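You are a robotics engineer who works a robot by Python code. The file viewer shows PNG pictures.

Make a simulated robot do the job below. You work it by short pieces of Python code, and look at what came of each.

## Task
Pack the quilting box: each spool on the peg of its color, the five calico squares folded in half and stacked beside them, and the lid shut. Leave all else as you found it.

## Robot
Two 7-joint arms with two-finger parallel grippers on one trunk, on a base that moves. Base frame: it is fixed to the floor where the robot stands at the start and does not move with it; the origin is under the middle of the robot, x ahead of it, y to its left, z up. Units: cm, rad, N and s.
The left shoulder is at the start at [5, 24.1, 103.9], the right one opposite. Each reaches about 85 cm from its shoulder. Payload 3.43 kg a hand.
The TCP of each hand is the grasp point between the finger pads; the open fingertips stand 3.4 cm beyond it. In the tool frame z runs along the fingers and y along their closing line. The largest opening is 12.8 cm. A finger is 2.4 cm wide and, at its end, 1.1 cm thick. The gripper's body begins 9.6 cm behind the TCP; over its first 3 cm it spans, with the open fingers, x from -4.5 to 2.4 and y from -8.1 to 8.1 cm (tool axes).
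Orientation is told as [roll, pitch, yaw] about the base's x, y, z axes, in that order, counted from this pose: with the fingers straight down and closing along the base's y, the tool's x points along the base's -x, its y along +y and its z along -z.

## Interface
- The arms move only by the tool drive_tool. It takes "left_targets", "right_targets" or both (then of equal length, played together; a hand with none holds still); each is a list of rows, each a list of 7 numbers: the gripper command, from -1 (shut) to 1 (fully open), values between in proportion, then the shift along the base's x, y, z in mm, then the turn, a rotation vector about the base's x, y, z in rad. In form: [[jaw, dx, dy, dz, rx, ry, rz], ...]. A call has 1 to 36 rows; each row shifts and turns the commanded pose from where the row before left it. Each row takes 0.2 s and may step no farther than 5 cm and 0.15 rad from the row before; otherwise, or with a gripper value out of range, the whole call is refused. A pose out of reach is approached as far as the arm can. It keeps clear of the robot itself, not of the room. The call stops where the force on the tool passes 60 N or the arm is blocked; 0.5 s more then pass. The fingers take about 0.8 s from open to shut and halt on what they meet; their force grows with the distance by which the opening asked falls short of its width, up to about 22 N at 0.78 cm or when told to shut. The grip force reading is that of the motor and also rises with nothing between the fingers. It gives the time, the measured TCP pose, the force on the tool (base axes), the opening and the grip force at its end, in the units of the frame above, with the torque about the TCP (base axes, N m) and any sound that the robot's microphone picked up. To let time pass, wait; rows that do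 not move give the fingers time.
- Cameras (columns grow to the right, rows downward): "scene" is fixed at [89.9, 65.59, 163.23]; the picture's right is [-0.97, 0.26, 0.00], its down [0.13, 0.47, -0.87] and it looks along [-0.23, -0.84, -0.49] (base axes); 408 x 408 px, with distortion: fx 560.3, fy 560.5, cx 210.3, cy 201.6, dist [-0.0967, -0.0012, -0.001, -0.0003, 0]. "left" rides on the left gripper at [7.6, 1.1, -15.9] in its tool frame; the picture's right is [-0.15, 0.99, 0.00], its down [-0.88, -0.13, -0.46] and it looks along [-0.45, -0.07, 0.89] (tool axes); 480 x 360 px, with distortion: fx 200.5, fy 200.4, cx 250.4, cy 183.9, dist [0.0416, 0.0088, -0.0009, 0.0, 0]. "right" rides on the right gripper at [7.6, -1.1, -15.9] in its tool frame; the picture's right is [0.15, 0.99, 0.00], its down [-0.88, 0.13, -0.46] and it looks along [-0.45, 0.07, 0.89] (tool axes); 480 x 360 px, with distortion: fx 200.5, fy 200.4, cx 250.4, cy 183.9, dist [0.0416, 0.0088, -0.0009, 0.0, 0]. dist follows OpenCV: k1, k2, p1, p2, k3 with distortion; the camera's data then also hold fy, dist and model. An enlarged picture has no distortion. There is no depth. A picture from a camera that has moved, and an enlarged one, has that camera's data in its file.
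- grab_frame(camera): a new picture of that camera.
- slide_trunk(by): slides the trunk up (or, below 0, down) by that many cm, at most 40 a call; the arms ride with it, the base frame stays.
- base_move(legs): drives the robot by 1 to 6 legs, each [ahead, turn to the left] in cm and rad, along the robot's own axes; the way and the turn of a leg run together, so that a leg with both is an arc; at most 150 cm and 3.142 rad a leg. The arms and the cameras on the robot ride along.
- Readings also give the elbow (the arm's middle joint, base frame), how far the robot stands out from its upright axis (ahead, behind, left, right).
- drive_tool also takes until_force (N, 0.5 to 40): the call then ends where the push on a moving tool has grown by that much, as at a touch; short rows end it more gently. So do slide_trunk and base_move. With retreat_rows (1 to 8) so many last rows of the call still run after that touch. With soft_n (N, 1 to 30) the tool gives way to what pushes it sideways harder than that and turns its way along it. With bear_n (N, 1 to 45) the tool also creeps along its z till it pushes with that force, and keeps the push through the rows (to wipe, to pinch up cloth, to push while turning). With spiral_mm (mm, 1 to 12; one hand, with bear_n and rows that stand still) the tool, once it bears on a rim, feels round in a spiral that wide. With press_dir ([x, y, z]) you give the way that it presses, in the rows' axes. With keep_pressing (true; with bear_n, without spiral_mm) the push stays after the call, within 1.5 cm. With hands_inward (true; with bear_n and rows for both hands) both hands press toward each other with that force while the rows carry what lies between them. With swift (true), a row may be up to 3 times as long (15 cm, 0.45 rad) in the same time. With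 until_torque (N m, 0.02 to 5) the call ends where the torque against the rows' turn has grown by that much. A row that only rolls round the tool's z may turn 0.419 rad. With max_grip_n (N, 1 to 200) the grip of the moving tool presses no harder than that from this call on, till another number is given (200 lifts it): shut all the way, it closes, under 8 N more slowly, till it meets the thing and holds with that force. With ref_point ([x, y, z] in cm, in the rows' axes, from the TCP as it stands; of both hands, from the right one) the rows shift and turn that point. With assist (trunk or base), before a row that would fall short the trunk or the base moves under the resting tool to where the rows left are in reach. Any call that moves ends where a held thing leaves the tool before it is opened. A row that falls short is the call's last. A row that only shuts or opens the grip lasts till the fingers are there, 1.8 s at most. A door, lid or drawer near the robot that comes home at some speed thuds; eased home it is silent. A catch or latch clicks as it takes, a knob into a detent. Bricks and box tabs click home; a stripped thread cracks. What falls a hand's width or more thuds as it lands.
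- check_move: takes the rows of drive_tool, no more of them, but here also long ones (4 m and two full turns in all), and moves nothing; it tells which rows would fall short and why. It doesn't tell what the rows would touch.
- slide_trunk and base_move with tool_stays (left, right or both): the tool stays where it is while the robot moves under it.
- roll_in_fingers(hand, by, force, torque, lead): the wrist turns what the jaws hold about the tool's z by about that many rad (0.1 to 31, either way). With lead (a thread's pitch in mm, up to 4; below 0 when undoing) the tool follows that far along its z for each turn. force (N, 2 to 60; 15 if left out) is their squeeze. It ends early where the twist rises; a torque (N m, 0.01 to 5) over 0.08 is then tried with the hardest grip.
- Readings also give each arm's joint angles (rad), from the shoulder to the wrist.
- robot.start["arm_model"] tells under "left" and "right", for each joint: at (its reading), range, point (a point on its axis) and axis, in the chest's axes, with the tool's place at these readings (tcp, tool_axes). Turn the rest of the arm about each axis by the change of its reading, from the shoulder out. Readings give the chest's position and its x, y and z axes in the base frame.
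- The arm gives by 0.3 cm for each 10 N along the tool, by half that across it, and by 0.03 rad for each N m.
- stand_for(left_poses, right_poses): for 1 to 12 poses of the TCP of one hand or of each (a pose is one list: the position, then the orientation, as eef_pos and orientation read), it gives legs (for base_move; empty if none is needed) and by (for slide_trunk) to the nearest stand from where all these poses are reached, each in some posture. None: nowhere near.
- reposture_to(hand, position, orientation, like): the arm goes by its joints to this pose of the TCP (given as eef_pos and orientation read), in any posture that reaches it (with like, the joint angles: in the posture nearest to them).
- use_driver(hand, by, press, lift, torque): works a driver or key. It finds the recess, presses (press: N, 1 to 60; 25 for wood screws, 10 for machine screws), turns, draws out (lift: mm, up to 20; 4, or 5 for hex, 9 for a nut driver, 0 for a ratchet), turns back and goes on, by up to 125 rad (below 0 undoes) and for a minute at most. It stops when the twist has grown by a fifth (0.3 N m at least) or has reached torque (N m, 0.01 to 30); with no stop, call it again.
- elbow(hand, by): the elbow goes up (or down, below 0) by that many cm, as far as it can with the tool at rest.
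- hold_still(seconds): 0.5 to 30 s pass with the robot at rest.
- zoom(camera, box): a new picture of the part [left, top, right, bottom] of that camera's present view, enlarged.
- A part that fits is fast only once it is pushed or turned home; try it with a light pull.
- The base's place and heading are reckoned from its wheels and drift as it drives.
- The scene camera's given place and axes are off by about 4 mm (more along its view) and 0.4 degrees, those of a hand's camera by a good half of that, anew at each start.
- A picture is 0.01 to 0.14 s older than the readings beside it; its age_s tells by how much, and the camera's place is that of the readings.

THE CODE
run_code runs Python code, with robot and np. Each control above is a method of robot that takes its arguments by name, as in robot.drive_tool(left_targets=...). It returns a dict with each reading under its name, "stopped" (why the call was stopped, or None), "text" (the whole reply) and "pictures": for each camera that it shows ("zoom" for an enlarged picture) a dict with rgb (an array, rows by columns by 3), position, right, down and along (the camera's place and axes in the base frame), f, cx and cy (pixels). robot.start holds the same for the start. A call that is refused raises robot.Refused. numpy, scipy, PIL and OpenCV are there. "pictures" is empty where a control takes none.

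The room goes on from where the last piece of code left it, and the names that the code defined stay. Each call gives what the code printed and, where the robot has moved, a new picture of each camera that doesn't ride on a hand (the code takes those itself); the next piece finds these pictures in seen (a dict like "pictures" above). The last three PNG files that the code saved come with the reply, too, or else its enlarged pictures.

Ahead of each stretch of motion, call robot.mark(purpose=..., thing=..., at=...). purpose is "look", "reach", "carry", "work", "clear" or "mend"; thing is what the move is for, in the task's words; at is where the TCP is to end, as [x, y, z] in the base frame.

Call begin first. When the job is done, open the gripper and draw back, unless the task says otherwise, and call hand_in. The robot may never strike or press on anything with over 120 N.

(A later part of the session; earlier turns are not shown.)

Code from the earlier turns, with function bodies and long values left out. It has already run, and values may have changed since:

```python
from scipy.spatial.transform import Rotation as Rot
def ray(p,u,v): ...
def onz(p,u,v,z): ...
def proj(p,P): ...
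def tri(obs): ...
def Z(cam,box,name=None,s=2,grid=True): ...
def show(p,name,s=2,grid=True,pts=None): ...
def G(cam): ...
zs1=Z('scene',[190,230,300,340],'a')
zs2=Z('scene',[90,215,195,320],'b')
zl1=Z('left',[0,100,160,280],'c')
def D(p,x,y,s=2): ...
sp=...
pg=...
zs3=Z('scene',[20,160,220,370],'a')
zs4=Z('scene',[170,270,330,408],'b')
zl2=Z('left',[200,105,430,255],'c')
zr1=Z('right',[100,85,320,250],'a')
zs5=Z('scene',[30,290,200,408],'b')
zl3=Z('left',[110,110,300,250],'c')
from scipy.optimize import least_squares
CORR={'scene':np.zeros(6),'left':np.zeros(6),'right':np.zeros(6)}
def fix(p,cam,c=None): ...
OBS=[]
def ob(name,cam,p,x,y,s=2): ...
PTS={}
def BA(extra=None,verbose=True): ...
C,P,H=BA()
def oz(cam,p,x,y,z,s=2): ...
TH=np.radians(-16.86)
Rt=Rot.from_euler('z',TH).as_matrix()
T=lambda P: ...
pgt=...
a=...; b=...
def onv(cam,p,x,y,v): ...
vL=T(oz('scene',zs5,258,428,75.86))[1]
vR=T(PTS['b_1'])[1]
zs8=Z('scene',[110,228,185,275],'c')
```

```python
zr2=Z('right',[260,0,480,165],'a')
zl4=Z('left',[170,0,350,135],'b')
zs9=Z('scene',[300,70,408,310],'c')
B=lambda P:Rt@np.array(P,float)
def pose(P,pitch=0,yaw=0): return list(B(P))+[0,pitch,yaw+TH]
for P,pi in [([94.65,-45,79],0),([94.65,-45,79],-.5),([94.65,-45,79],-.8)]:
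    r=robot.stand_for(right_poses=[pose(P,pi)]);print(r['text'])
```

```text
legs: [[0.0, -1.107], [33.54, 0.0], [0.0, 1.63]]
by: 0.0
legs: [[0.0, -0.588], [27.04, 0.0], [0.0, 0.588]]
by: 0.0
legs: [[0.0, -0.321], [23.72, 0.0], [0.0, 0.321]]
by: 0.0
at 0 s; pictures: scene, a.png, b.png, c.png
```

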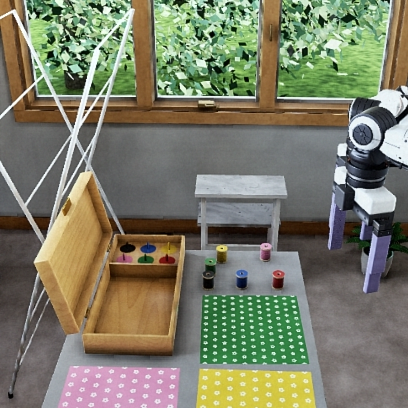

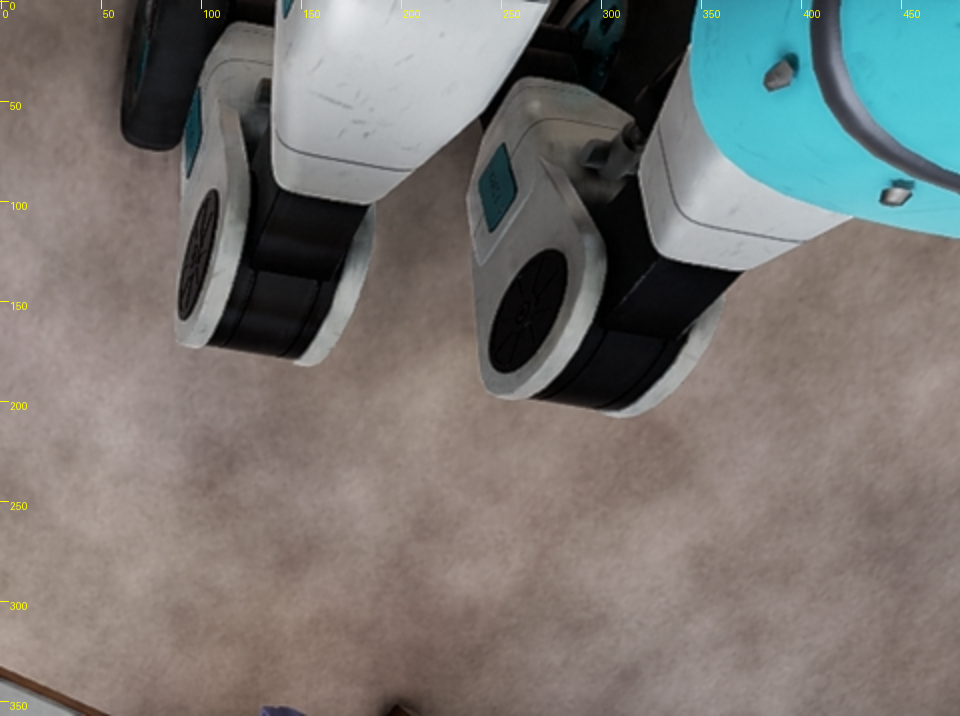

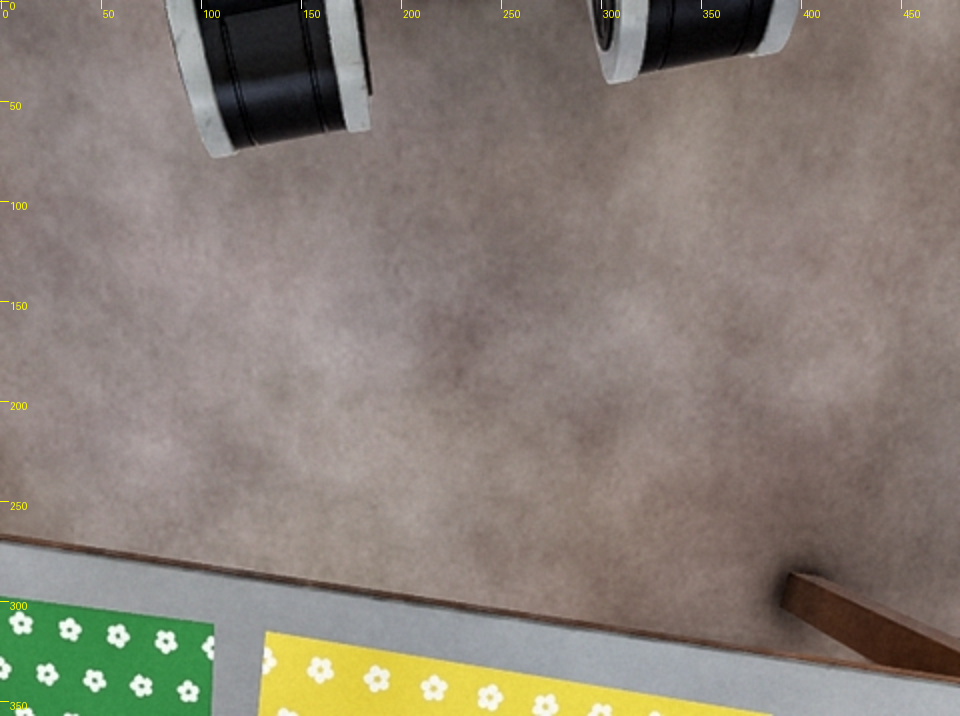

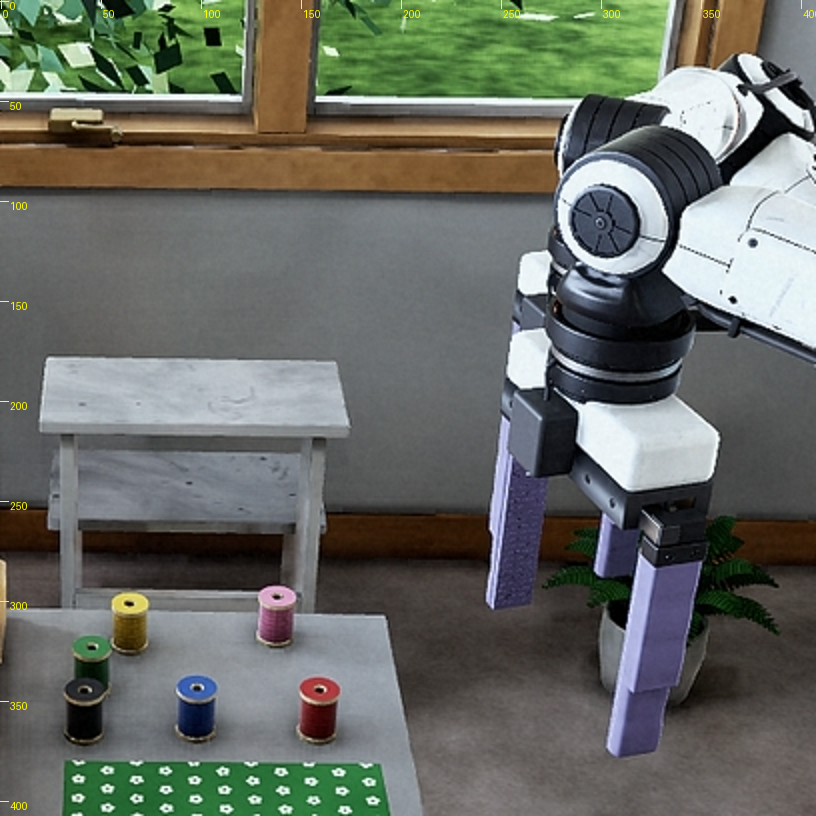

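```python
fr,fl=fix(zr2,'right'),fix(zl4,'left')
for a,b in [((185,346),(215,156)),((315,364),(365,130)),((500,397),(612,82)),((635,415),(780,52))]:
    print(tri([D(fr,*a),D(fl,*b)]))
# thigh/black boundary rays in the right camera
for xy in [(330,202),(700,268),(760,180),(860,218),(950,237),(700,120),(150,150)]:
    o,d=ray(fr,xy[0]/2,xy[1]/2)
    print(xy,[ (o+d*(yy-o[1])/d[1]).round(1) for yy in (-20,-12,8,12)])
for P in [(79,-.0),(79,.0)]: pass
print(robot.check_move(left_targets=[[1,0,300,0,0,0,0]])['text'])
```

```text
(array([ 19.748, -17.707,  37.41 ]), array([0.009, 0.009]))
(array([19.769, -7.773, 38.403]), array([0.284, 0.284]))
(array([19.702,  7.891, 37.59 ]), array([0.066, 0.066]))
(array([19.695, 18.121, 38.821]), array([0.375, 0.375]))
(330, 202) [array([ 14.3, -20. ,  70.8]), array([ 10.3, -12. ,  45.4]), array([  0.5,   8. , -18.2]), array([ -1.5,  12. , -30.9])]
(700, 268) [array([ 18. , -20. ,  95.1]), array([ 16.2, -12. ,  83.4]), array([11.7,  8. , 54.1]), array([10.7, 12. , 48.2])]
(760, 180) [array([ 16.6, -20. ,  95.6]), array([ 14. , -12. ,  84.2]), array([ 7.5,  8. , 55.7]), array([ 6.2, 12. , 50. ])]
(860, 218) [array([ 17.5, -20. ,  98.3]), array([ 15.3, -12. ,  88.5]), array([10.1,  8. , 63.8]), array([ 9. , 12. , 58.9])]
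(950, 237) [array([ 17.9, -20. , 100.2]), array([ 16. , -12. ,  91.3]), array([11.3,  8. , 69.2]), array([10.3, 12. , 64.7])]
(700, 120) [array([ 15.3, -20. ,  93.1]), array([ 11.9, -12. ,  80.3]), array([ 3.5,  8. , 48.2]), array([ 1.8, 12. , 41.8])]
(150, 150) [array([  4. , -20. ,  14.2]), array([ -5.7, -12. , -43.1]), array([ -29.9,    8. , -186.4]), array([ -34.7,   12. , -215.1])]
every row is in reach
at 0 s; pictures: scene
```

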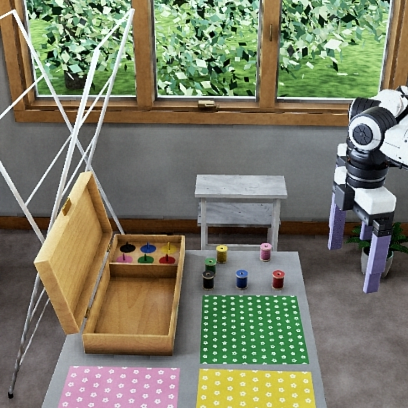

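```python
AM=robot.start['arm_model']
def fk(h,q,full=False):
    m=AM[h];R=np.eye(3);t=np.zeros(3);axs=[];pts=[]
    for i in range(7):
        a=np.array(m['axis'][i]);a=a/np.linalg.norm(a);p=np.array(m['point'][i])
        axs.append(R@a);pts.append(R@p+t)
        Ri=Rot.from_rotvec(a*(q[i]-m['at'][i])).as_matrix()
        t=t+R@(p-Ri@p);R=R@Ri
    P=R@np.array(m['tcp'])+t;M=R@np.array(m['tool_axes']).T
    return (P,M,np.array(axs),np.array(pts)) if full else (P,M)
R00=np.diag([-1.,1,-1])
def ik(h,P,M,q0,it=80):
    lo,hi=np.array(AM[h]['range']).T;q=np.array(q0,float)
    for k in range(it):
        p,m,ax,pt=fk(h,q,True)
        e=np.r_[P-p,20*Rot.from_matrix(M@m.T).as_rotvec()]
        if np.linalg.norm(e)<.02:break
        J=np.r_[np.cross(ax,p-pt).T,20*ax.T]
        dq=J.T@np.linalg.solve(J@J.T+2*np.eye(6),e)
        free=~(((q<=lo+.031)&(dq<0))|((q>=hi-.031)&(dq>0)))
        if not free.all():
            J=J*free;dq=J.T@np.linalg.solve(J@J.T+2*np.eye(6),e)
        dq*=min(1,.3/np.abs(dq).max());q=np.clip(q+dq,lo+.03,hi-.03)
    return q,np.linalg.norm(e),pt[3]
def ori(yaw,tilt=0,fwd=0):
    # table frame: yaw about z; tilt>0 leans the wrist to the camera side; fwd>0 leans the wrist toward the robot (about v)
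    return Rot.from_euler('y',-np.radians(fwd)).as_matrix()@Rot.from_euler('z',np.radians(yaw)).as_matrix()@Rot.from_euler('y',-np.radians(tilt)).as_matrix()@R00
def test(st,h,tip,M,q0=None,zc=103.9):
    Rb=Rot.from_euler('z',np.radians(st[2])).as_matrix()
    P=np.array(tip,float)-3.4*M[:,2]
    Pc=Rb.T@(P-[st[0],st[1],zc]);Mc=Rb.T@M
    q,e,el=ik(h,Pc,Mc,AM[h]['at'] if q0 is None else q0,150)
    w=Pc-23.6*Mc[:,2];d=np.linalg.norm(w-np.array(AM[h]['point'][1]))
    return round(d,1),round(e,1),q.round(2),el.round(0)
for st in [(28,7,0),(33,10,0)]:
    print(st)
    for n,h,tip,M in [('peg black','right',[94.65,-45.15,76],ori(-45,35)),('peg red','right',[82.6,-39.4,76],ori(-45,35)),('sp red','right',[52,-33,72.3],ori(-45,35)),('sp yel','right',[67,-45,72.3],ori(-45,35)),
      ('green L','left',[59.6,-6.5,70],ori(90,-12)),('green R','right',[59.6,-26.5,70],ori(-90,-12)),
      ('red L','left',[59.6,47.5,70],ori(90,-12)),('red R','right',[59.6,27.5,70],ori(-90,-12)),
      ('pink L','left',[88.6,20.5,70],ori(90,-12)),('pink R','right',[88.6,.5,70],ori(-90,-12)),
      ('blue L','left',[88.6,48,70],ori(90,-12)),('blue R','right',[88.6,28,70],ori(-90,-12)),
      ('box L','left',[96,-10.5,83],ori(90,-12,40)),('box R','right',[96,-30.5,83],ori(-90,-12,40)),
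      ('box2 L','left',[82,-10.5,72],ori(90,-12,40)),('box2 R','right',[82,-30.5,72],ori(-90,-12,40)),
      ('lid','right',[106,-27.6,97.5],ori(0,50)),('lid2','right',[77,-27.6,77.5],ori(0,50))]:
        print(' ',n,*test(st,h,tip,M))
```

```text
(28, 7, 0)
  peg black 53.8 0.5 [-1.12  2.54  0.36  1.16 -1.45  0.67 -1.8 ] [ 29. -41.  10.]
  peg red 40.7 0.0 [-0.9   2.26  0.44  1.82 -2.    0.97 -1.32] [ 22. -48.  11.]
  sp red 13.4 8.7 [-0.22  1.03 -0.06  2.48 -2.56  1.98 -1.63] [  3. -51. -16.]
  sp yel 30.1 0.0 [-0.35  0.9   0.37  2.24 -2.66  1.6  -2.12] [  0. -49. -18.]
  green L 42.3 0.0 [ 2.19 -0.37 -2.31  1.75 -0.81  0.45 -0.09] [29. 11. 15.]
  green R 31.4 0.0 [-0.19  1.51 -0.06  2.19 -1.59  1.29 -0.98] [  7. -55.  -2.]
  red L 35.3 0.0 [ 2.38  1.76 -2.54  2.04 -1.57  1.41 -1.24] [ 3. 55. -5.]
  red R 47.8 22.9 [-1.12  2.54  1.09  2.39 -1.78  0.57  0.35] [ 29. -40.  10.]
  pink L 56.3 0.0 [ 1.79  0.2  -2.46  0.93 -0.59  1.01 -1.25] [35. 29.  5.]
  pink R 57.4 12.1 [-1.12  2.54  0.77  1.69 -1.08  0.55 -0.81] [ 29. -41.  10.]
  blue L 60.4 0.0 [ 1.61  0.53 -2.41  0.44 -0.58  1.34 -1.85] [32. 39. -0.]
  blue R 68.6 30.0 [-1.12  2.54  0.89  1.91 -1.34  0.26 -0.41] [ 29. -40.  11.]
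  box L 58.4 0.0 [ 1.8  -0.37 -2.14  0.73 -1.51  0.8  -0.39] [33. 11.  5.]
  box R 49.8 0.0 [-0.99  2.27  0.58  1.37 -0.91  0.46 -1.56] [ 23. -47.  10.]
  box2 L 49.6 0.0 [ 1.86 -0.37 -2.28  1.38 -2.02  0.8   0.5 ] [33. 11.  7.]
  box2 R 39.0 0.0 [ 0.13  1.19 -0.25  1.89 -2.02  0.87 -1.24] [  9. -53. -12.]
  lid 54.5 0.0 [-1.    2.53  0.81  1.07 -1.31  0.64 -2.7 ] [ 28. -41.  13.]
  lid2 27.1 0.0 [-0.21  1.25 -0.02  2.35 -2.61  1.01 -2.22] [  5. -54. -10.]
(33, 10, 0)
  peg black 50.2 0.0 [-1.07  2.29  0.5   1.34 -1.74  0.79 -1.74] [ 24. -47.   9.]
  peg red 37.0 0.0 [-0.75  2.03  0.34  1.97 -2.12  1.04 -1.37] [ 16. -52.   9.]
  sp red 12.7 8.9 [-1.12  0.14  1.03  2.48 -2.08  1.06 -2.91] [-22. -30. -14.]
  sp yel 28.5 0.0 [-0.51  0.7   0.65  2.3  -2.65  1.58 -2.37] [ -5. -45. -21.]
  green L 41.8 0.0 [ 2.07 -0.37 -2.13  1.77 -1.21  0.61  0.32] [30. 11. 12.]
  green R 29.1 0.0 [-0.42  0.91  0.51  2.28 -1.84  1.86 -1.19] [ -1. -49. -17.]
  red L 29.7 0.0 [ 2.39  1.99 -2.48  2.26 -1.7   1.58 -1.17] [ -2.  53. -10.]
  red R 42.7 20.4 [-1.12  2.54  1.01  2.45 -1.83  0.48  0.39] [ 29. -40.  10.]
  pink L 51.8 0.0 [ 1.92  0.22 -2.52  1.25 -0.62  0.84 -1.09] [34. 30.  9.]
  pink R 51.9 8.1 [-1.12  2.54  0.75  1.72 -1.08  0.62 -0.79] [ 29. -41.  10.]
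  blue L 54.7 0.0 [ 1.86  0.73 -2.49  1.05 -0.73  1.09 -1.61] [28. 44.  5.]
  blue R 62.8 25.9 [-1.12  2.54  0.86  1.94 -1.32  0.25 -0.42] [ 29. -40.  11.]
  box L 56.6 0.0 [ 1.82 -0.37 -2.02  0.91 -1.72  0.9  -0.17] [33. 11.  6.]
  box R 46.6 0.0 [-0.82  2.09  0.48  1.54 -1.04  0.47 -1.53] [ 18. -51.  10.]
  box2 L 48.9 0.0 [ 1.72 -0.37 -2.09  1.42 -2.16  1.05  0.48] [33. 11.  3.]
  box2 R 36.7 0.0 [-0.17  0.82  0.34  1.98 -2.08  1.21 -1.56] [  3. -47. -21.]
  lid 50.4 0.0 [-0.85  2.36  0.73  1.33 -1.43  0.63 -2.61] [ 23. -45.  14.]
  lid2 24.5 0.0 [-0.43  0.71  0.45  2.45 -2.48  1.21 -2.83] [ -3. -45. -22.]
at 0 s; pictures: none, as the robot has not moved
```

```python
rng=np.random.default_rng(0)
def sols(st,h,tip,M,n=40,zc=103.9):
    Rb=Rot.from_euler('z',np.radians(st[2])).as_matrix()
    P=np.array(tip,float)-3.4*M[:,2]
    Pc=Rb.T@(P-[st[0],st[1],zc]);Mc=Rb.T@M
    lo,hi=np.array(AM[h]['range']).T;out=[]
    for i in range(n):
        q,e,el=ik(h,Pc,Mc,rng.uniform(lo,hi),40)
        if e<.1: out.append((min((q-lo).min(),(hi-q).min()),q,el))
    out.sort(key=lambda s:-s[0]);return out
st=(31,8,0)
for n,h,tip,M in [('peg black','right',[94.65,-45.15,76],ori(-45,35)),('sp red','right',[52,-33,72.3],ori(-45,35)),('sp red0','right',[52,-33,72.3],ori(-45,10)),('sp red 90','right',[52,-33,72.3],ori(-90,0)),
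      ('green R','right',[59.6,-26.5,70],ori(-90,-12)),('red R','right',[59.6,27.5,70],ori(-90,-12)),('pink R','right',[88.6,.5,70],ori(-90,-12)),('box R','right',[96,-30.5,83],ori(-90,-12,40))]:
    print(n)
    for s in sols(st,h,tip,M,16)[:4]: print('  ',round(s[0],2),s[1].round(2),s[2].round(0))
```

```text
peg black
   0.53 [ 1.74  0.95 -2.04  1.28 -1.99  1.05 -1.83] [ 24. -48.   2.]
   0.2 [ 1.73 -0.2   2.03  1.28 -1.67 -0.62 -0.32] [ 35. -20.   4.]
   0.15 [ 0.86  0.75 -0.48  1.28 -2.72  1.49 -2.28] [ 24. -45. -14.]
   0.12 [ 1.86 -0.12  2.26  1.28  1.21  0.47  2.88] [ 35. -22.   8.]
sp red
sp red0
sp red 90
   0.04 [-0.19  2.52 -0.72  2.48  1.84 -0.32  1.98] [ 11. -43.  24.]
   0.04 [ 2.43  0.1   2.32  2.48 -1.73 -0.44 -0.54] [ 26. -29.  22.]
   0.04 [ 1.67  2.01 -1.85  2.48 -1.75  1.49 -1.09] [ -6. -53.  -2.]
   0.04 [ 2.28  2.18 -2.25  2.48 -1.86  1.83 -1.18] [ -7. -50. -12.]
green R
code9:24: RuntimeWarning: divide by zero encountered in scalar divide
  dq*=min(1,.3/np.abs(dq).max());q=np.clip(q+dq,lo+.03,hi-.03)
   0.25 [-0.34  2.22 -0.35  2.27  2.02 -0.54  1.93] [ 13. -49.  16.]
   0.25 [ 0.11  1.8  -0.53  2.27 -1.46  0.98 -1.03] [  6. -55.   6.]
   0.25 [ 0.82  1.69 -1.16  2.27 -1.54  1.15 -1.02] [  4. -55.   2.]
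   0.25 [ 1.43  1.68 -1.73  2.27 -1.57  1.22 -1.01] [  4. -55.  -0.]
red R
   0.19 [ 1.34 -0.21 -1.63  1.6  -1.85  1.36  0.25] [ 34. -16.  -7.]
   0.11 [ 1.33 -0.21 -1.62  1.6   1.28 -1.38 -2.89] [ 34. -16.  -7.]
   0.03 [ 0.61 -0.37 -1.08  1.6   0.5  -1.95  2.94] [ 22. -11. -23.]
   0.03 [ 0.61 -0.37 -1.08  1.6   0.5  -1.95  2.94] [ 22. -11. -23.]
pink R
   0.72 [ 1.55  0.32 -1.8   1.09 -1.32  1.21 -0.85] [ 35. -32.  -1.]
   0.49 [ 1.68  0.27 -2.07  1.09  2.08 -1.08  2.23] [ 35. -31.   2.]
   0.39 [ 1.14  0.25 -1.    1.09 -1.99  1.62 -0.89] [ 33. -30. -12.]
   0.22 [ 1.    0.11 -0.64  1.09  0.8  -1.78  2.14] [ 32. -26. -15.]
box R
   1.02 [ 1.3   1.15 -1.22  1.5  -1.69  0.94 -1.33] [ 19. -52.  -3.]
   0.27 [ 2.07  1.08 -2.3   1.5  -1.29  0.59 -1.37] [ 20. -51.   6.]
   0.25 [-0.9   2.17  0.54  1.5  -1.04  0.46 -1.48] [ 20. -49.  10.]
   0.17 [-0.98  2.11  0.69  1.5  -1.18  0.53 -1.41] [ 20. -50.   8.]
at 0 s; pictures: none, as the robot has not moved
```

```python
robot.mark(purpose='reach',thing='black spool',at=[float(x) for x in B([56.5,-25.6,99.7])])
r=robot.base_move(legs=[[21,0],[7.8,-0.293]]);print(r['text']);LAST=r
R1=G('right');L1=G('left')
show(R1,'a');show(L1,'b')
```

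```text
t: 2.9
left_eef_pos: [68.71, -20.6, 107.38]
left_orientation: [0.0, 0.0, -0.288]
left_contact_force: [1.3, 0.6, 0.6]
left_moment: [-0.26, 0.09, 0.09]
left_opening: 12.81
left_grip_force: 0.1
left_joint angles: [2.375, -0.18, -1.946, 0.908, -0.649, 1.714, -2.145]
left_elbow: [59.3, 7.3, 125.1]
right_eef_pos: [47.56, -41.25, 99.75]
right_orientation: [0.0, 0.0, -0.288]
right_contact_force: [-0.5, 0.2, 0.9]
right_moment: [-0.15, -0.14, -0.06]
right_opening: 12.81
right_grip_force: 0.1
right_joint angles: [-0.016, 1.96, 0.562, 2.164, -0.935, 1.758, -2.372]
right_elbow: [20.9, -53.4, 116.6]
trunk travel left (down, up): [-21.0, 19.1]
robot x, y, heading: [28.68, -0.99, -0.288]
stands out: [48.0, 28.0, 30.0, 60.0]
chest position: [29.16, -1.22, 103.9]
chest axes: [[0.9589, -0.2838, -0.0001], [0.2838, 0.9589, 0.0001], [0.0, -0.0001, 1.0]]
at 3 s; pictures: scene, a.png, b.png
```

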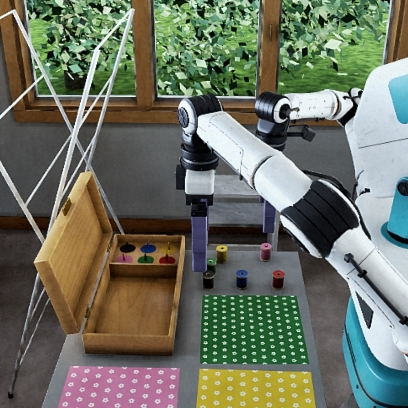

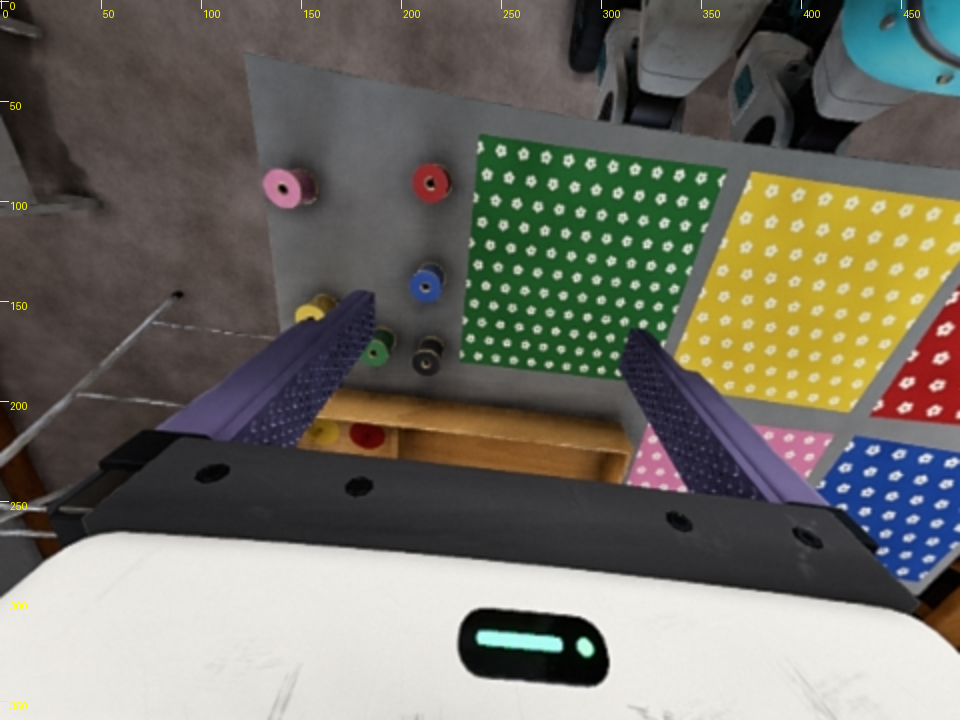

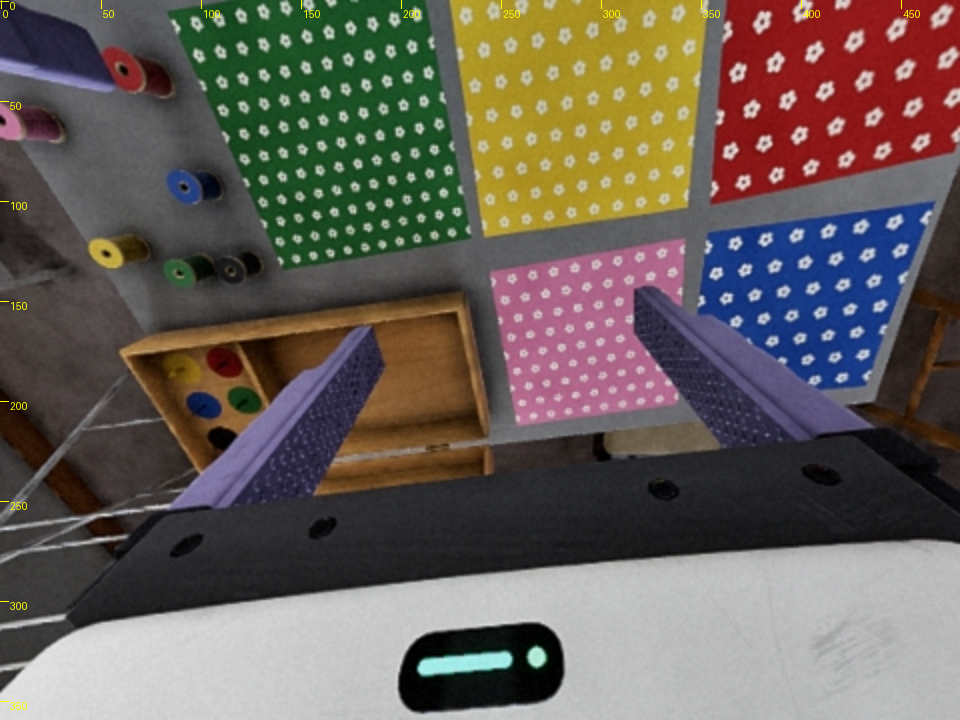

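```python
zr3=Z('right',[110,55,290,190],'a')
zl5=Z('left',[20,110,180,230],'b')
zl6=Z('left',[225,85,480,225],'c')
```

```text
at 3 s; pictures: a.png, b.png, c.png
```

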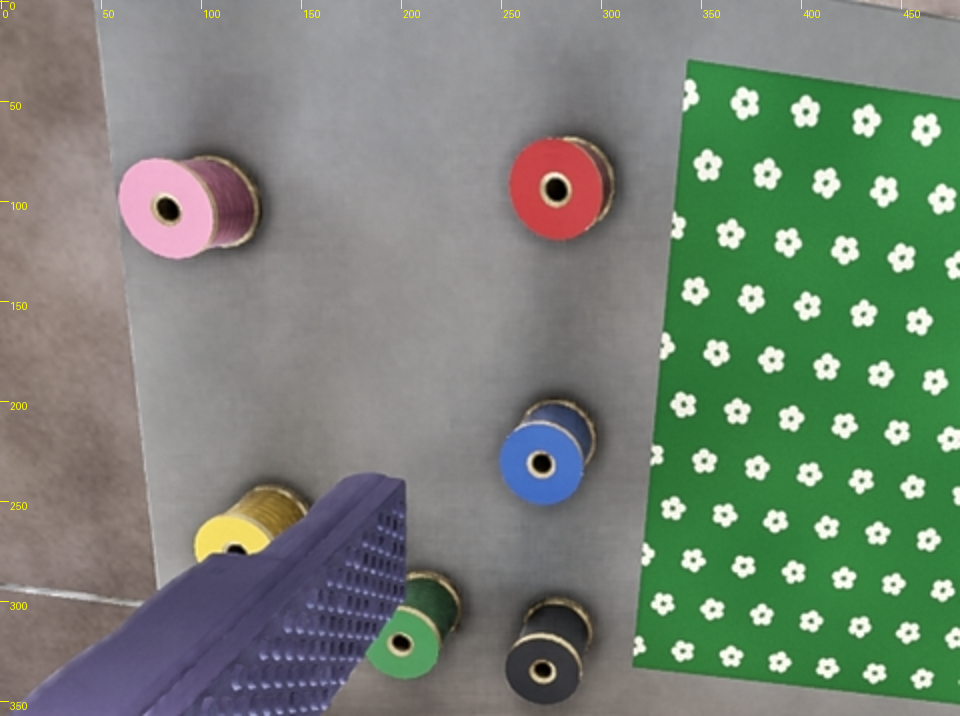

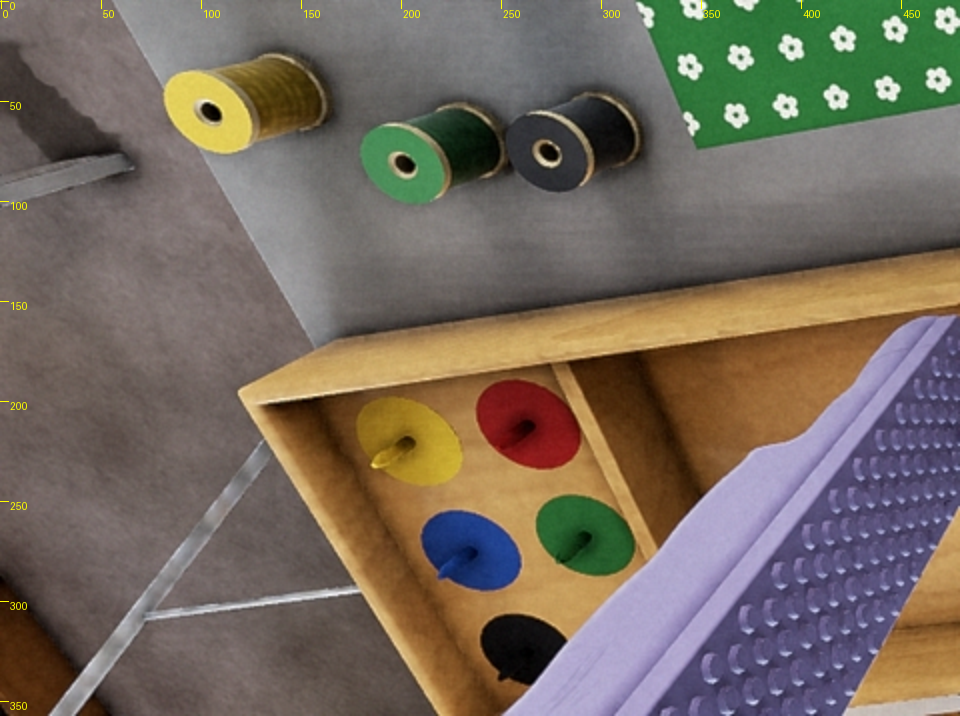

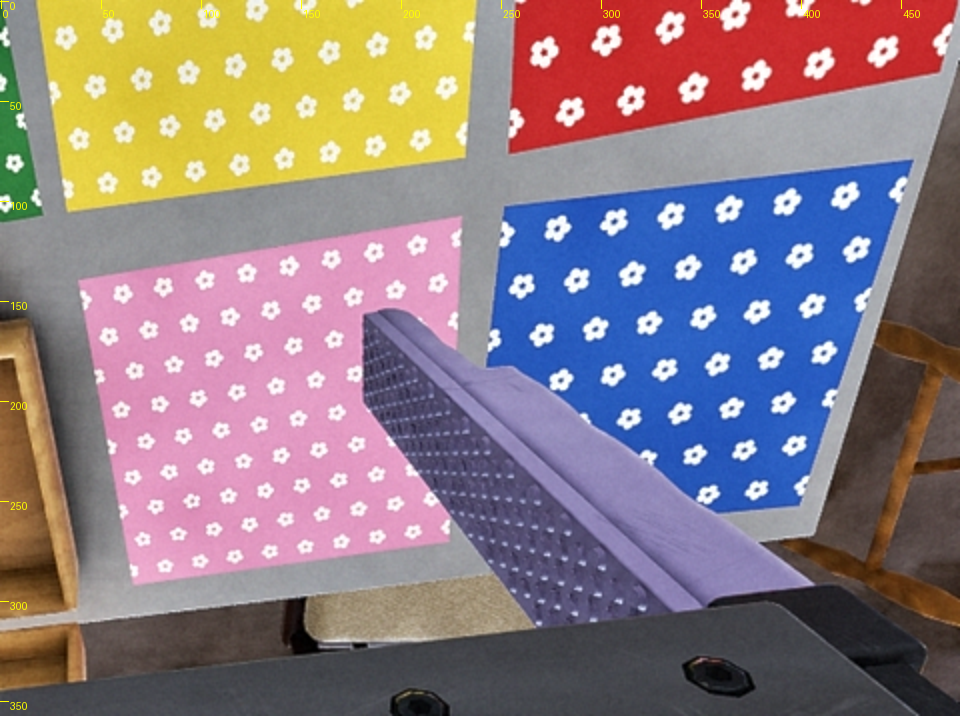

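```python
EP={0:np.zeros(3),1:np.zeros(3)};CUR=1
OBS=[o+(0,) if len(o)==5 else o for o in OBS]
def ob(name,cam,p,x,y,s=2,ep=None): OBS.append((name,cam,{k:v for k,v in p.items() if k!='rgb'},x/s-.5,y/s-.5,(CUR if cam!='scene' else 0) if ep is None else ep))
PIV=np.array([29.,-1,0])
def Emat(e): return Rot.from_euler('z',e[2]).as_matrix()
def fixe(p,cam,c=None,e=None):
    q=fix(p,cam,c)
    if cam=='scene': return q
    e=EP[CUR] if e is None else e
    R=Emat(e);q['position']=R@(q['position']-PIV)+PIV+[e[0],e[1],0]
    for k in('right','down','along'):q[k]=R@q[k]
    return q
def BA(verbose=True):
    names=sorted({o[0] for o in OBS}); groups=sorted({n.split('_')[0] for n in names});eps=[e for e in EP if e]
    init={}
    for n in names:
        oo=[(fixe(o[2],o[1],None,EP[o[5]]),o[3],o[4]) for o in OBS if o[0]==n]
        init[n]=PTS[n] if n in PTS else (tri(oo)[0] if len(oo)>1 else onz(*oo[0],70))
    x0=np.concatenate([CORR[c] for c in ['scene','left','right']]+[init[n] for n in names]+[[np.mean([init[n][2] for n in names if n.split('_')[0]==g]) for g in groups]]+[EP[e] for e in eps])
    def un(x):
        C={c:x[6*i:6*i+6] for i,c in enumerate(['scene','left','right'])}
        P={n:x[18+3*i:21+3*i] for i,n in enumerate(names)};k=18+3*len(names)
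        H=dict(zip(groups,x[k:k+len(groups)]));k+=len(groups)
        E={e:x[k+3*i:k+3*i+3] for i,e in enumerate(eps)};E[0]=np.zeros(3);return C,P,H,E
    pics={}
    for i,o in enumerate(OBS): pics.setdefault((o[1],o[5],tuple(o[2]['position']),o[2]['f'],o[2]['cx'],o[2]['cy']),[]).append(o)
    def res(x):
        C,P,H,E=un(x);r=[]
        for k,oo in pics.items():
            q=fixe(oo[0][2],k[0],C[k[0]],E[k[1]])
            r+=list(((proj(q,[P[o[0]] for o in oo])-[[o[3],o[4]] for o in oo])/0.6).ravel())
        for n in names:
            g=n.split('_')[0];r.append((P[n][2]-H[g])/(0.03 if g!='x' else 1000))
        r+=list(C['scene']/[.3,.3,.6,.005,.005,.005])
        for c in ['left','right']: r+=list(C[c]/[.17,.17,.25,.003,.003,.003])
        for e in eps: r+=list(E[e]/[2,2,.05])
        return np.array(r)
    s=least_squares(res,x0,loss='soft_l1',f_scale=2,x_scale='jac')
    C,P,H,E=un(s.x);CORR.update(C);PTS.update(P);EP.update(E)
    if verbose:
        print(C,H,E,np.sqrt(np.mean(s.fun[:2*len(OBS)]**2))*.6)
        oo=[o for v in pics.values() for o in v]
        for o,rr in zip(oo,s.fun[:2*len(OBS)].reshape(-1,2)*.6):
            if np.linalg.norm(rr)>1.5: print('  resid',o[0],o[1],o[5],rr)
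for n,xy in {'sp_pink':(167,209),'sp_red':(556,189),'sp_blue':(542,464),'sp_green':(401,643),'sp_black':(543,670),'t_g1':(688,60),'t_g2':(633,666)}.items(): ob(n,'right',zr3,*xy)
for n,xy in {'sp_yellow':(210,111),'sp_green':(404,163),'sp_black':(548,153),'t_g2':(696,149),'pb_yellow':(409,441),'pb_red':(528,425),'pb_blue':(471,551),'pb_green':(585,536),'b_1':(239,392),'pt_yellow':(372,466),'pt_blue':(439,578),'pt_green':(557,562),'pt_black':(498,680),'pt_red':(500,446)}.items(): ob(n,'left',zl5,*xy)
for n,xy in {'pt_yellow':(640,308),'pt_blue':(414,304),'pt_black':(187,300),'pt_green':(385,427),'pt_red':(619,431),'pt_pink':(151,423),'pb_pink':(158,497)}.items(): ob(n,'scene',zs8,*xy)
PTS['pt_pink']=B([94.65,-39.3,75.9]);PTS['pb_pink']=B([94.65,-39.3,73.6])
for n,xy in {'t_g3':(43,215),'t_y2':(67,211),'t_y3':(466,157),'t_r2':(509,153),'t_r3':(941,72),'t_p1':(79,281),'t_p4':(462,216),'t_p2':(133,584),'t_p3':(449,541),'t_b1':(503,206),'t_b4':(913,160),'t_b3':(801,506)}.items(): ob(n,'left',zl6,*xy)
for n,xy in {'t_y4':(488,181),'t_y3':(387,506),'t_r1':(509,187),'t_r4':(892,230),'t_r2':(422,512),'t_p4':(376,543),'t_b1':(411,545)}.items(): ob(n,'left',zl2,*xy,ep=0)
ob('t_p2','scene',zs5,199,582)
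BA()
for n in sorted(PTS): print(n,T(PTS[n]))
```

```text
{'scene': array([ 0.199,  0.224, -0.424,  0.005,  0.001, -0.001]), 'left': array([-0.075, -0.013,  0.109, -0.002,  0.001,  0.001]), 'right': array([-0.008,  0.082, -0.143, -0.003, -0.001,  0.002])} {'b': np.float64(75.90653382161081), 'pb': np.float64(73.6439622460211), 'pt': np.float64(75.97156974879972), 'sp': np.float64(74.34622865408146), 't': np.float64(70.04809152616116)} {1: array([-0.381,  0.092, -0.005]), 0: array([0., 0., 0.])} 0.25781959300189966
b_1 [ 78.449 -49.072  75.914]
b_2 [ 98.927 -49.089  75.904]
b_in4 [79.078 -6.663 75.902]
pb_black [ 94.7   -45.175  73.641]
pb_blue [ 88.715 -45.185  73.642]
pb_green [ 88.701 -39.379  73.638]
pb_pink [ 94.682 -39.367  73.644]
pb_red [ 82.683 -39.386  73.647]
pb_yellow [ 82.678 -45.153  73.652]
pt_black [ 94.702 -45.174  75.967]
pt_blue [ 88.669 -45.148  75.972]
pt_green [ 88.665 -39.344  75.971]
pt_pink [ 94.685 -39.323  75.972]
pt_red [ 82.634 -39.25   75.982]
pt_yellow [ 82.671 -45.186  75.966]
sp_black [ 70.926 -32.477  74.351]
sp_blue [ 61.93  -33.06   74.345]
sp_green [ 70.499 -38.453  74.343]
sp_pink [ 54.74  -46.582  74.342]
sp_red [ 52.105 -33.169  74.344]
sp_yellow [ 67.423 -45.032  74.352]
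t_b1 [75.652 25.495 70.047]
t_b3 [101.685  49.989  70.048]
t_b4 [76.595 50.67  70.048]
t_c1 [ 44.728 -50.474  70.045]
t_g1 [ 47.379 -29.287  70.051]
t_g2 [ 72.352 -28.88   70.043]
t_g3 [71.88  -3.848 70.051]
t_g4 [46.903 -4.33  70.052]
t_p1 [76.389 -2.227 70.05 ]
t_p2 [101.356  -1.817  70.05 ]
t_p3 [100.916  23.335  70.048]
t_p4 [75.881 22.866 70.047]
t_r1 [47.461 24.657 70.048]
t_r2 [72.468 25.582 70.048]
t_r3 [71.631 50.776 70.048]
t_r4 [46.585 49.784 70.048]
t_y1 [46.907 -1.858 70.045]
t_y2 [71.894 -2.249 70.048]
t_y3 [72.31  22.898 70.049]
t_y4 [47.286 23.249 70.048]
at 3 s; pictures: none, as the robot has not moved
```

```python
from scipy.spatial.transform import Slerp
def w2t(P):  # table frame -> told base frame
    e=EP[CUR];return Emat(e).T@(B(P)-PIV-[e[0],e[1],0])+PIV
def t2w(P):
    e=EP[CUR];return T(Emat(e)@(np.array(P,float)-PIV)+PIV+[e[0],e[1],0])
def Mw2t(M): return Emat(EP[CUR]).T@Rt@M
def cur(h,r=None):
    r=LAST if r is None else r
    return t2w(r[h+'_eef_pos']),Rt.T@Emat(EP[CUR])@Rot.from_euler('xyz',r[h+'_orientation']).as_matrix()@R00
def rpy(M): return [float(x) for x in Rot.from_matrix(Mw2t(M)@R00).as_euler('xyz')]
def fl_(P): return [round(float(x),3) for x in P]
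def mark(p,t,P): robot.mark(purpose=p,thing=t,at=fl_(w2t(P)))
def jaw(w): return float(np.clip(w/12.8*2-1,-1,1))
JAW={'left':1.,'right':1.}
def stand():
    x,y,hd=LAST['robot x, y, heading'];c=t2w(LAST['chest position'])
    return (c[0],c[1],np.degrees(hd+EP[CUR][2]-TH))
def rep(r,hs=('left','right')):
    s=f"t={r['t']} stopped={r['stopped']}"
    for h in hs:
        P,M=cur(h,r);s+=f"\n {h} P={P.round(2)} tip={(P+3.4*M[:,2]).round(2)} z={M[:,2].round(3)} y={M[:,1].round(3)} F={r[h+'_contact_force']} open={r[h+'_opening']} gf={r[h+'_grip_force']} q={np.round(r[h+'_joint angles'],2)}"
    known=('t:','left_','right_','trunk','robot x','stands','chest')
    for l in r['text'].split('\n'):
        if not l.startswith(known): s+='\n ! '+l
    print(s)
def plan(ws,vmax=4.0,wmax=.13,blend=2.5,ease=(True,True),acc=1.6):
    # ws: {hand:[(P,M,jaw),...]} same count; returns rows per hand
    hs=list(ws);W={h:[cur(h)+(JAW[h],)]+[(np.array(w[0],float),w[1],w[2]) for w in ws[h]] for h in hs}
    n=len(W[hs[0]])-1
    vm=np.broadcast_to(vmax,n)
    seg=[max(1e-3,max(max(np.linalg.norm(W[h][i+1][0]-W[h][i][0])/vm[i],Rot.from_matrix(W[h][i+1][1]@W[h][i][1].T).magnitude()/wmax) for h in hs)) for i in range(n)]
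    S=np.r_[0,np.cumsum(seg)];L=S[-1]
    ta=acc*ease[0];tb=acc*ease[1]
    dt=.02;tot=L+(ta+tb)/2
    ss=np.arange(0,L+dt,dt);k=max(1,int(blend/2/dt))
    N=max(1,int(np.ceil(tot)));tt=np.linspace(0,tot,2001)
    v=np.minimum(1,np.minimum(tt/ta if ta else 1,(tot-tt)/tb if tb else 1))*np.ones_like(tt);s=np.r_[0,np.cumsum((v[1:]+v[:-1])/2)];s=s/s[-1]*L
    sr=np.interp(np.linspace(0,tot,N+1),tt,s)
    out={};path={}
    for h in hs:
        Ps=np.array([w[0] for w in W[h]]);sl=Slerp(S,Rot.from_matrix([w[1] for w in W[h]]));js=[w[2] for w in W[h]]
        pp=[]
        for x in sr:
            b=min(blend/2,x,L-x);xs=np.linspace(x-b,x+b,15)
            pp.append([np.interp(xs,S,Ps[:,j]).mean() for j in range(3)])
        pp=np.array(pp);rr=sl(np.clip(sr,0,L)).as_matrix();path[h]=(pp,rr)
        out[h]=[[float(js[min(n,max(1,np.searchsorted(S,(sr[i]+sr[i+1])/2)))])]+fl_(10*(w2t(pp[i+1])-w2t(pp[i])))+[float(x) for x in Rot.from_matrix(Mw2t(rr[i+1])@Mw2t(rr[i]).T).as_rotvec()] for i in range(N)]
    return out,path
def drive(rows,quiet=False,**kw):
    global LAST
    r=robot.drive_tool(**{h+'_targets':v for h,v in rows.items()},**kw);LAST=r
    for h in rows: JAW[h]=rows[h][-1][0]
    if not quiet or r['stopped']: rep(r,list(rows))
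    return r
def chk(rows): return robot.check_move(**{h+'_targets':v for h,v in rows.items()})['text']
def go(ws,pk={},quiet=False,**kw):
    rows,_=plan(ws,**pk);t=chk(rows)
    if 'every row is in reach' not in t: raise Exception(t)
    return drive(rows,quiet,**kw)
def grip(hs,j,n=1,**kw): return drive({h:[[j,0,0,0,0,0,0]]*n for h in hs},**kw)
print(stand(),cur('left'),cur('right'))
q=fixe(zr3,'right');print('dia',np.linalg.norm(onz(q,511/2,187/2,74.35)-onz(q,602/2,189/2,74.35)))
SPO={k:T(PTS['sp_'+k]) for k in sp};PEG={k:(T(PTS['pb_'+k])*2+T(PTS['pt_'+k]))/3 for k in sp}
def spool_tcp(xy,ztop,M): return np.array([xy[0],xy[1],ztop-1.05])+(1.15-3.4)*M[:,2]
Ms=ori(-45,30);Pg=spool_tcp(SPO['black'],74.35,Ms);Ppre=Pg+[0,0,12]
for s in sols(stand(),'right',Ppre+3.4*Ms[:,2],Ms,30)[:14]: print(round(s[0],2),s[1].round(2),s[2].round(0))
```

```text
(np.float64(27.86802291913005), np.float64(7.2661768373905655), np.float64(0.07363830119361858)) (array([ 71.303,  -0.026, 107.38 ]), array([[-1.   , -0.001,  0.   ],
       [-0.001,  1.   ,  0.   ],
       [ 0.   ,  0.   , -1.   ]])) (array([ 56.923, -25.852,  99.75 ]), array([[-1.   , -0.001,  0.   ],
       [-0.001,  1.   ,  0.   ],
       [ 0.   ,  0.   , -1.   ]]))
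dia 3.1632918857519527
0.26 [-0.39  2.17  0.32  2.25 -1.77  1.21 -1.32] [ 14. -49.  16.]
0.26 [ 2.06  1.3  -1.97  2.25 -1.94  1.63 -1.44] [ 14. -53.   4.]
0.26 [-0.46  2.09  0.42  2.25  1.34 -1.3   1.81] [ 14. -51.  14.]
0.26 [-0.47  2.07  0.44  2.25  1.33 -1.32  1.8 ] [ 14. -51.  13.]
0.26 [-0.47  2.07  0.45  2.25 -1.81  1.32 -1.34] [ 14. -51.  13.]
0.26 [ 1.83  1.32 -1.71  2.25 -1.97  1.69 -1.46] [ 15. -54.   2.]
0.23 [-0.92  1.87  0.99  2.25  1.22 -1.58  1.72] [ 14. -53.   6.]
0.23 [ 1.46  1.31 -1.3   2.25 -2.02  1.77 -1.5 ] [ 15. -54.  -1.]
0.17 [ 1.24  1.28 -1.06  2.25 -2.06  1.83 -1.53] [ 15. -53.  -2.]
0.16 [ 1.18  1.27 -1.    2.25 -2.07  1.85 -1.54] [ 15. -53.  -3.]
0.13 [ 1.09  1.25 -0.89  2.25 -2.09  1.88 -1.56] [ 15. -53.  -4.]
0.05 [ 2.54  1.17 -2.52  2.25 -1.85  1.43 -1.37] [ 14. -52.  10.]
0.03 [-1.12  1.84  1.22  2.25 -1.95  1.64 -1.44] [ 14. -54.   4.]
0.03 [ 0.87  1.17 -0.63  2.25 -2.16  1.98 -1.62] [ 16. -52.  -7.]
at 3 s; pictures: none, as the robot has not moved
```

```python
mark('reach','black spool',Pg)
LAST=robot.reposture_to(hand='right',position=fl_(w2t(Ppre)),orientation=rpy(Ms),like=[1.9,1.3,-1.8,2.25,-1.95,1.68,-1.45]);rep(LAST)
p=G('right');show(fixe(p,'right'),'a',pts=[PTS[n] for n in PTS if n[:2] in('sp','pt')])
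zr4=Z('right',[150,90,350,240]);show(fixe(zr4,'right'),'b',pts=[PTS[n] for n in PTS if n[:2] in('sp','pt')])
```

```text
t=7.0 stopped=None
 left P=[ 71.33  -0.04 107.37] tip=[ 71.33  -0.04 103.97] z=[ 0.  0. -1.] y=[-0.001  1.     0.   ] F=[1.2, 0.2, 1.9] open=12.81 gf=0.0 q=[ 2.37 -0.18 -1.93  0.91 -0.66  1.72 -2.14]
 right P=[ 70.16 -31.59  87.26] tip=[ 71.35 -32.8   84.31] z=[ 0.35  -0.355 -0.867] y=[ 0.707  0.707 -0.004] F=[-1.1, 1.3, -0.4] open=12.81 gf=0.0 q=[ 1.83  1.31 -1.71  2.25 -1.97  1.69 -1.46]
at 7 s; pictures: scene, a.png, b.png
```

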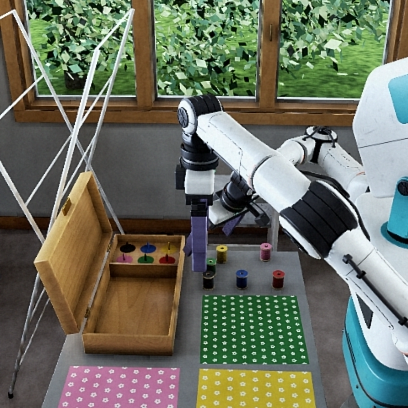

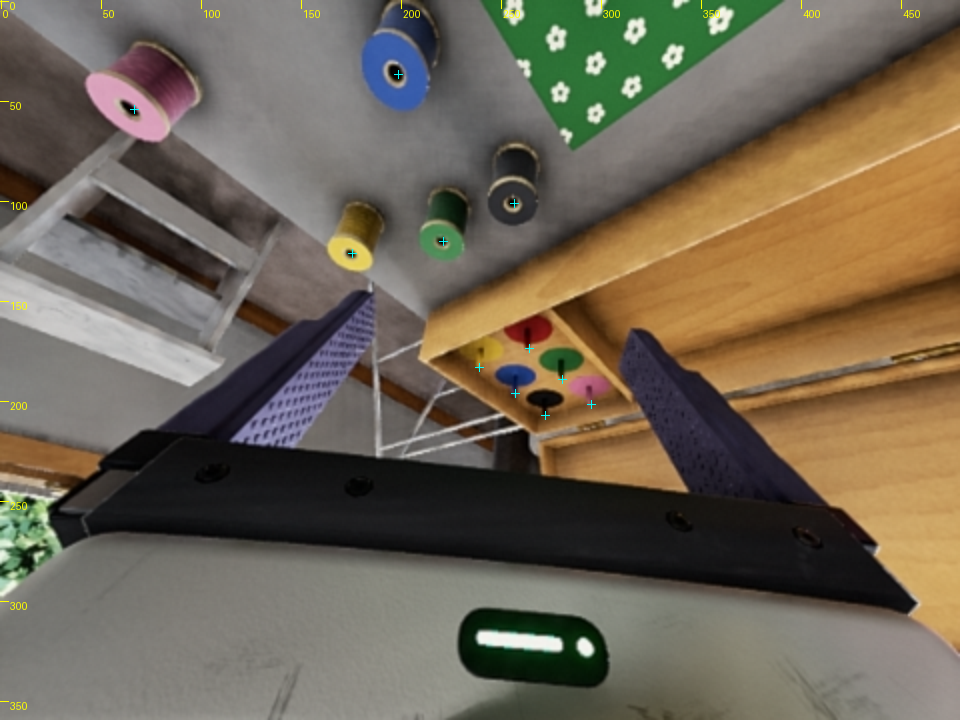

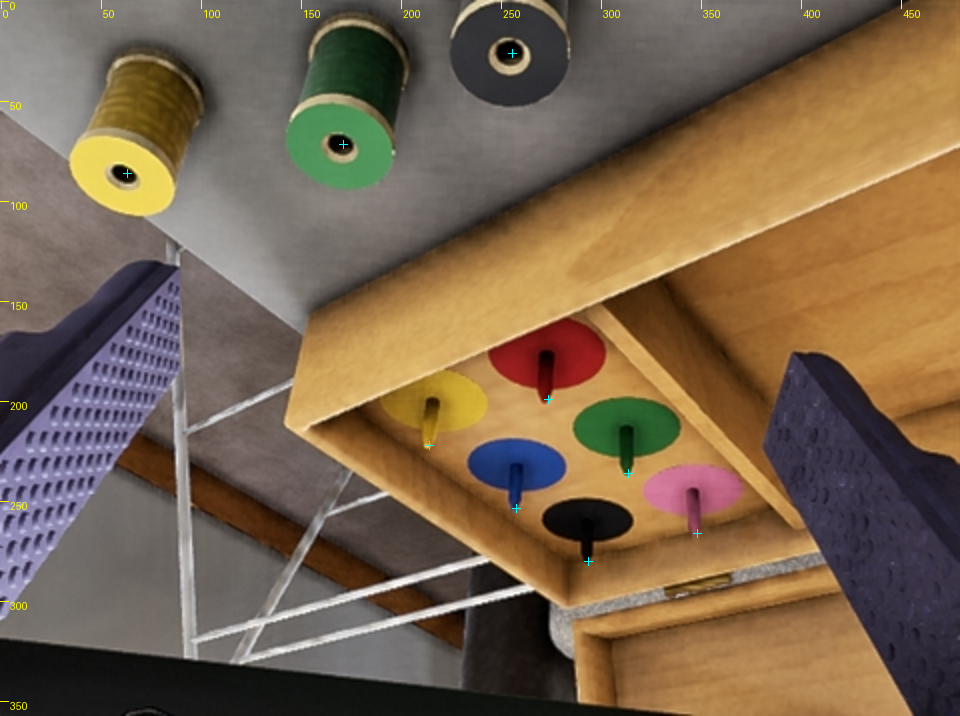

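```python
for n,xy in {'sp_yellow':(124,174.5),'sp_green':(340.5,146),'sp_black':(510,55),'pt_yellow':(428,447),'pt_red':(545,402),'pt_blue':(516,511),'pt_green':(627,475),'pt_black':(587,562),'pt_pink':(695,535),'pb_red':(547,353),'pb_blue':(517,465),'pb_green':(627,427),'pb_black':(588,520),'pb_pink':(694,489),'pb_yellow':(434,400)}.items(): ob(n,'right',zr4,*xy)
ob('sp_blue','right',p,395,73);ob('sp_pink','right',p,131,109);ob('t_g2','right',p,572,151)
BA()
SPO={k:T(PTS['sp_'+k]) for k in sp};PEG={k:(T(PTS['pb_'+k])*2+T(PTS['pt_'+k]))/3 for k in sp}
print(SPO,PEG)
ZS=SPO['black'][2];ZP=T(PTS['pb_black'])[2];ZT=T(PTS['t_g1'])[2];print(ZS,ZP,ZT)
Pg=spool_tcp(SPO['black'],ZS,Ms)
JO=jaw(4.6)
mark('reach','black spool',Pg)
go({'right':[(Pg+[0,0,4.5],Ms,JO),(Pg,Ms,JO)]},pk=dict(vmax=[1.6,1.6]))
zz=Z('right',[170,90,350,225],'a')
```

```text
{'scene': array([ 0.261,  0.152, -0.206,  0.005,  0.002, -0.001]), 'left': array([-0.091, -0.04 ,  0.062, -0.002,  0.001,  0.001]), 'right': array([ 0.077,  0.028, -0.171, -0.004, -0.001,  0.002])} {'b': np.float64(76.04170126294414), 'pb': np.float64(73.77923195548166), 'pt': np.float64(76.12192869195273), 'sp': np.float64(74.49530836695791), 't': np.float64(70.19600247029716)} {1: array([-0.447,  0.095, -0.005]), 0: array([0., 0., 0.])} 0.2749107360609929
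{'pink': array([ 54.613, -46.465,  74.49 ]), 'red': array([ 51.994, -33.094,  74.493]), 'blue': array([ 61.777, -32.991,  74.494]), 'yellow': array([ 67.266, -44.929,  74.5  ]), 'green': array([ 70.35 , -38.375,  74.493]), 'black': array([ 70.778, -32.407,  74.502])} {'pink': array([ 94.465, -39.263,  74.562]), 'red': array([ 82.477, -39.273,  74.562]), 'blue': array([ 88.495, -45.077,  74.561]), 'yellow': array([ 82.489, -45.067,  74.566]), 'green': array([ 88.483, -39.287,  74.554]), 'black': array([ 94.479, -45.08 ,  74.555])}
74.50159697364073 73.7765806492784 70.2002402832745
t=9.2 stopped=None
 right P=[ 69.99 -31.74  75.4 ] tip=[ 71.19 -32.93  72.45] z=[ 0.355 -0.351 -0.867] y=[0.708 0.706 0.004] F=[0.2, 1.3, 0.6] open=4.62 gf=0.0 q=[ 1.55  1.29 -1.85  2.22 -2.28  1.45 -1.3 ]
 ! right joints allow a turn about the tool's z of: [4.363, -1.745]
at 9 s; pictures: scene, a.png
```

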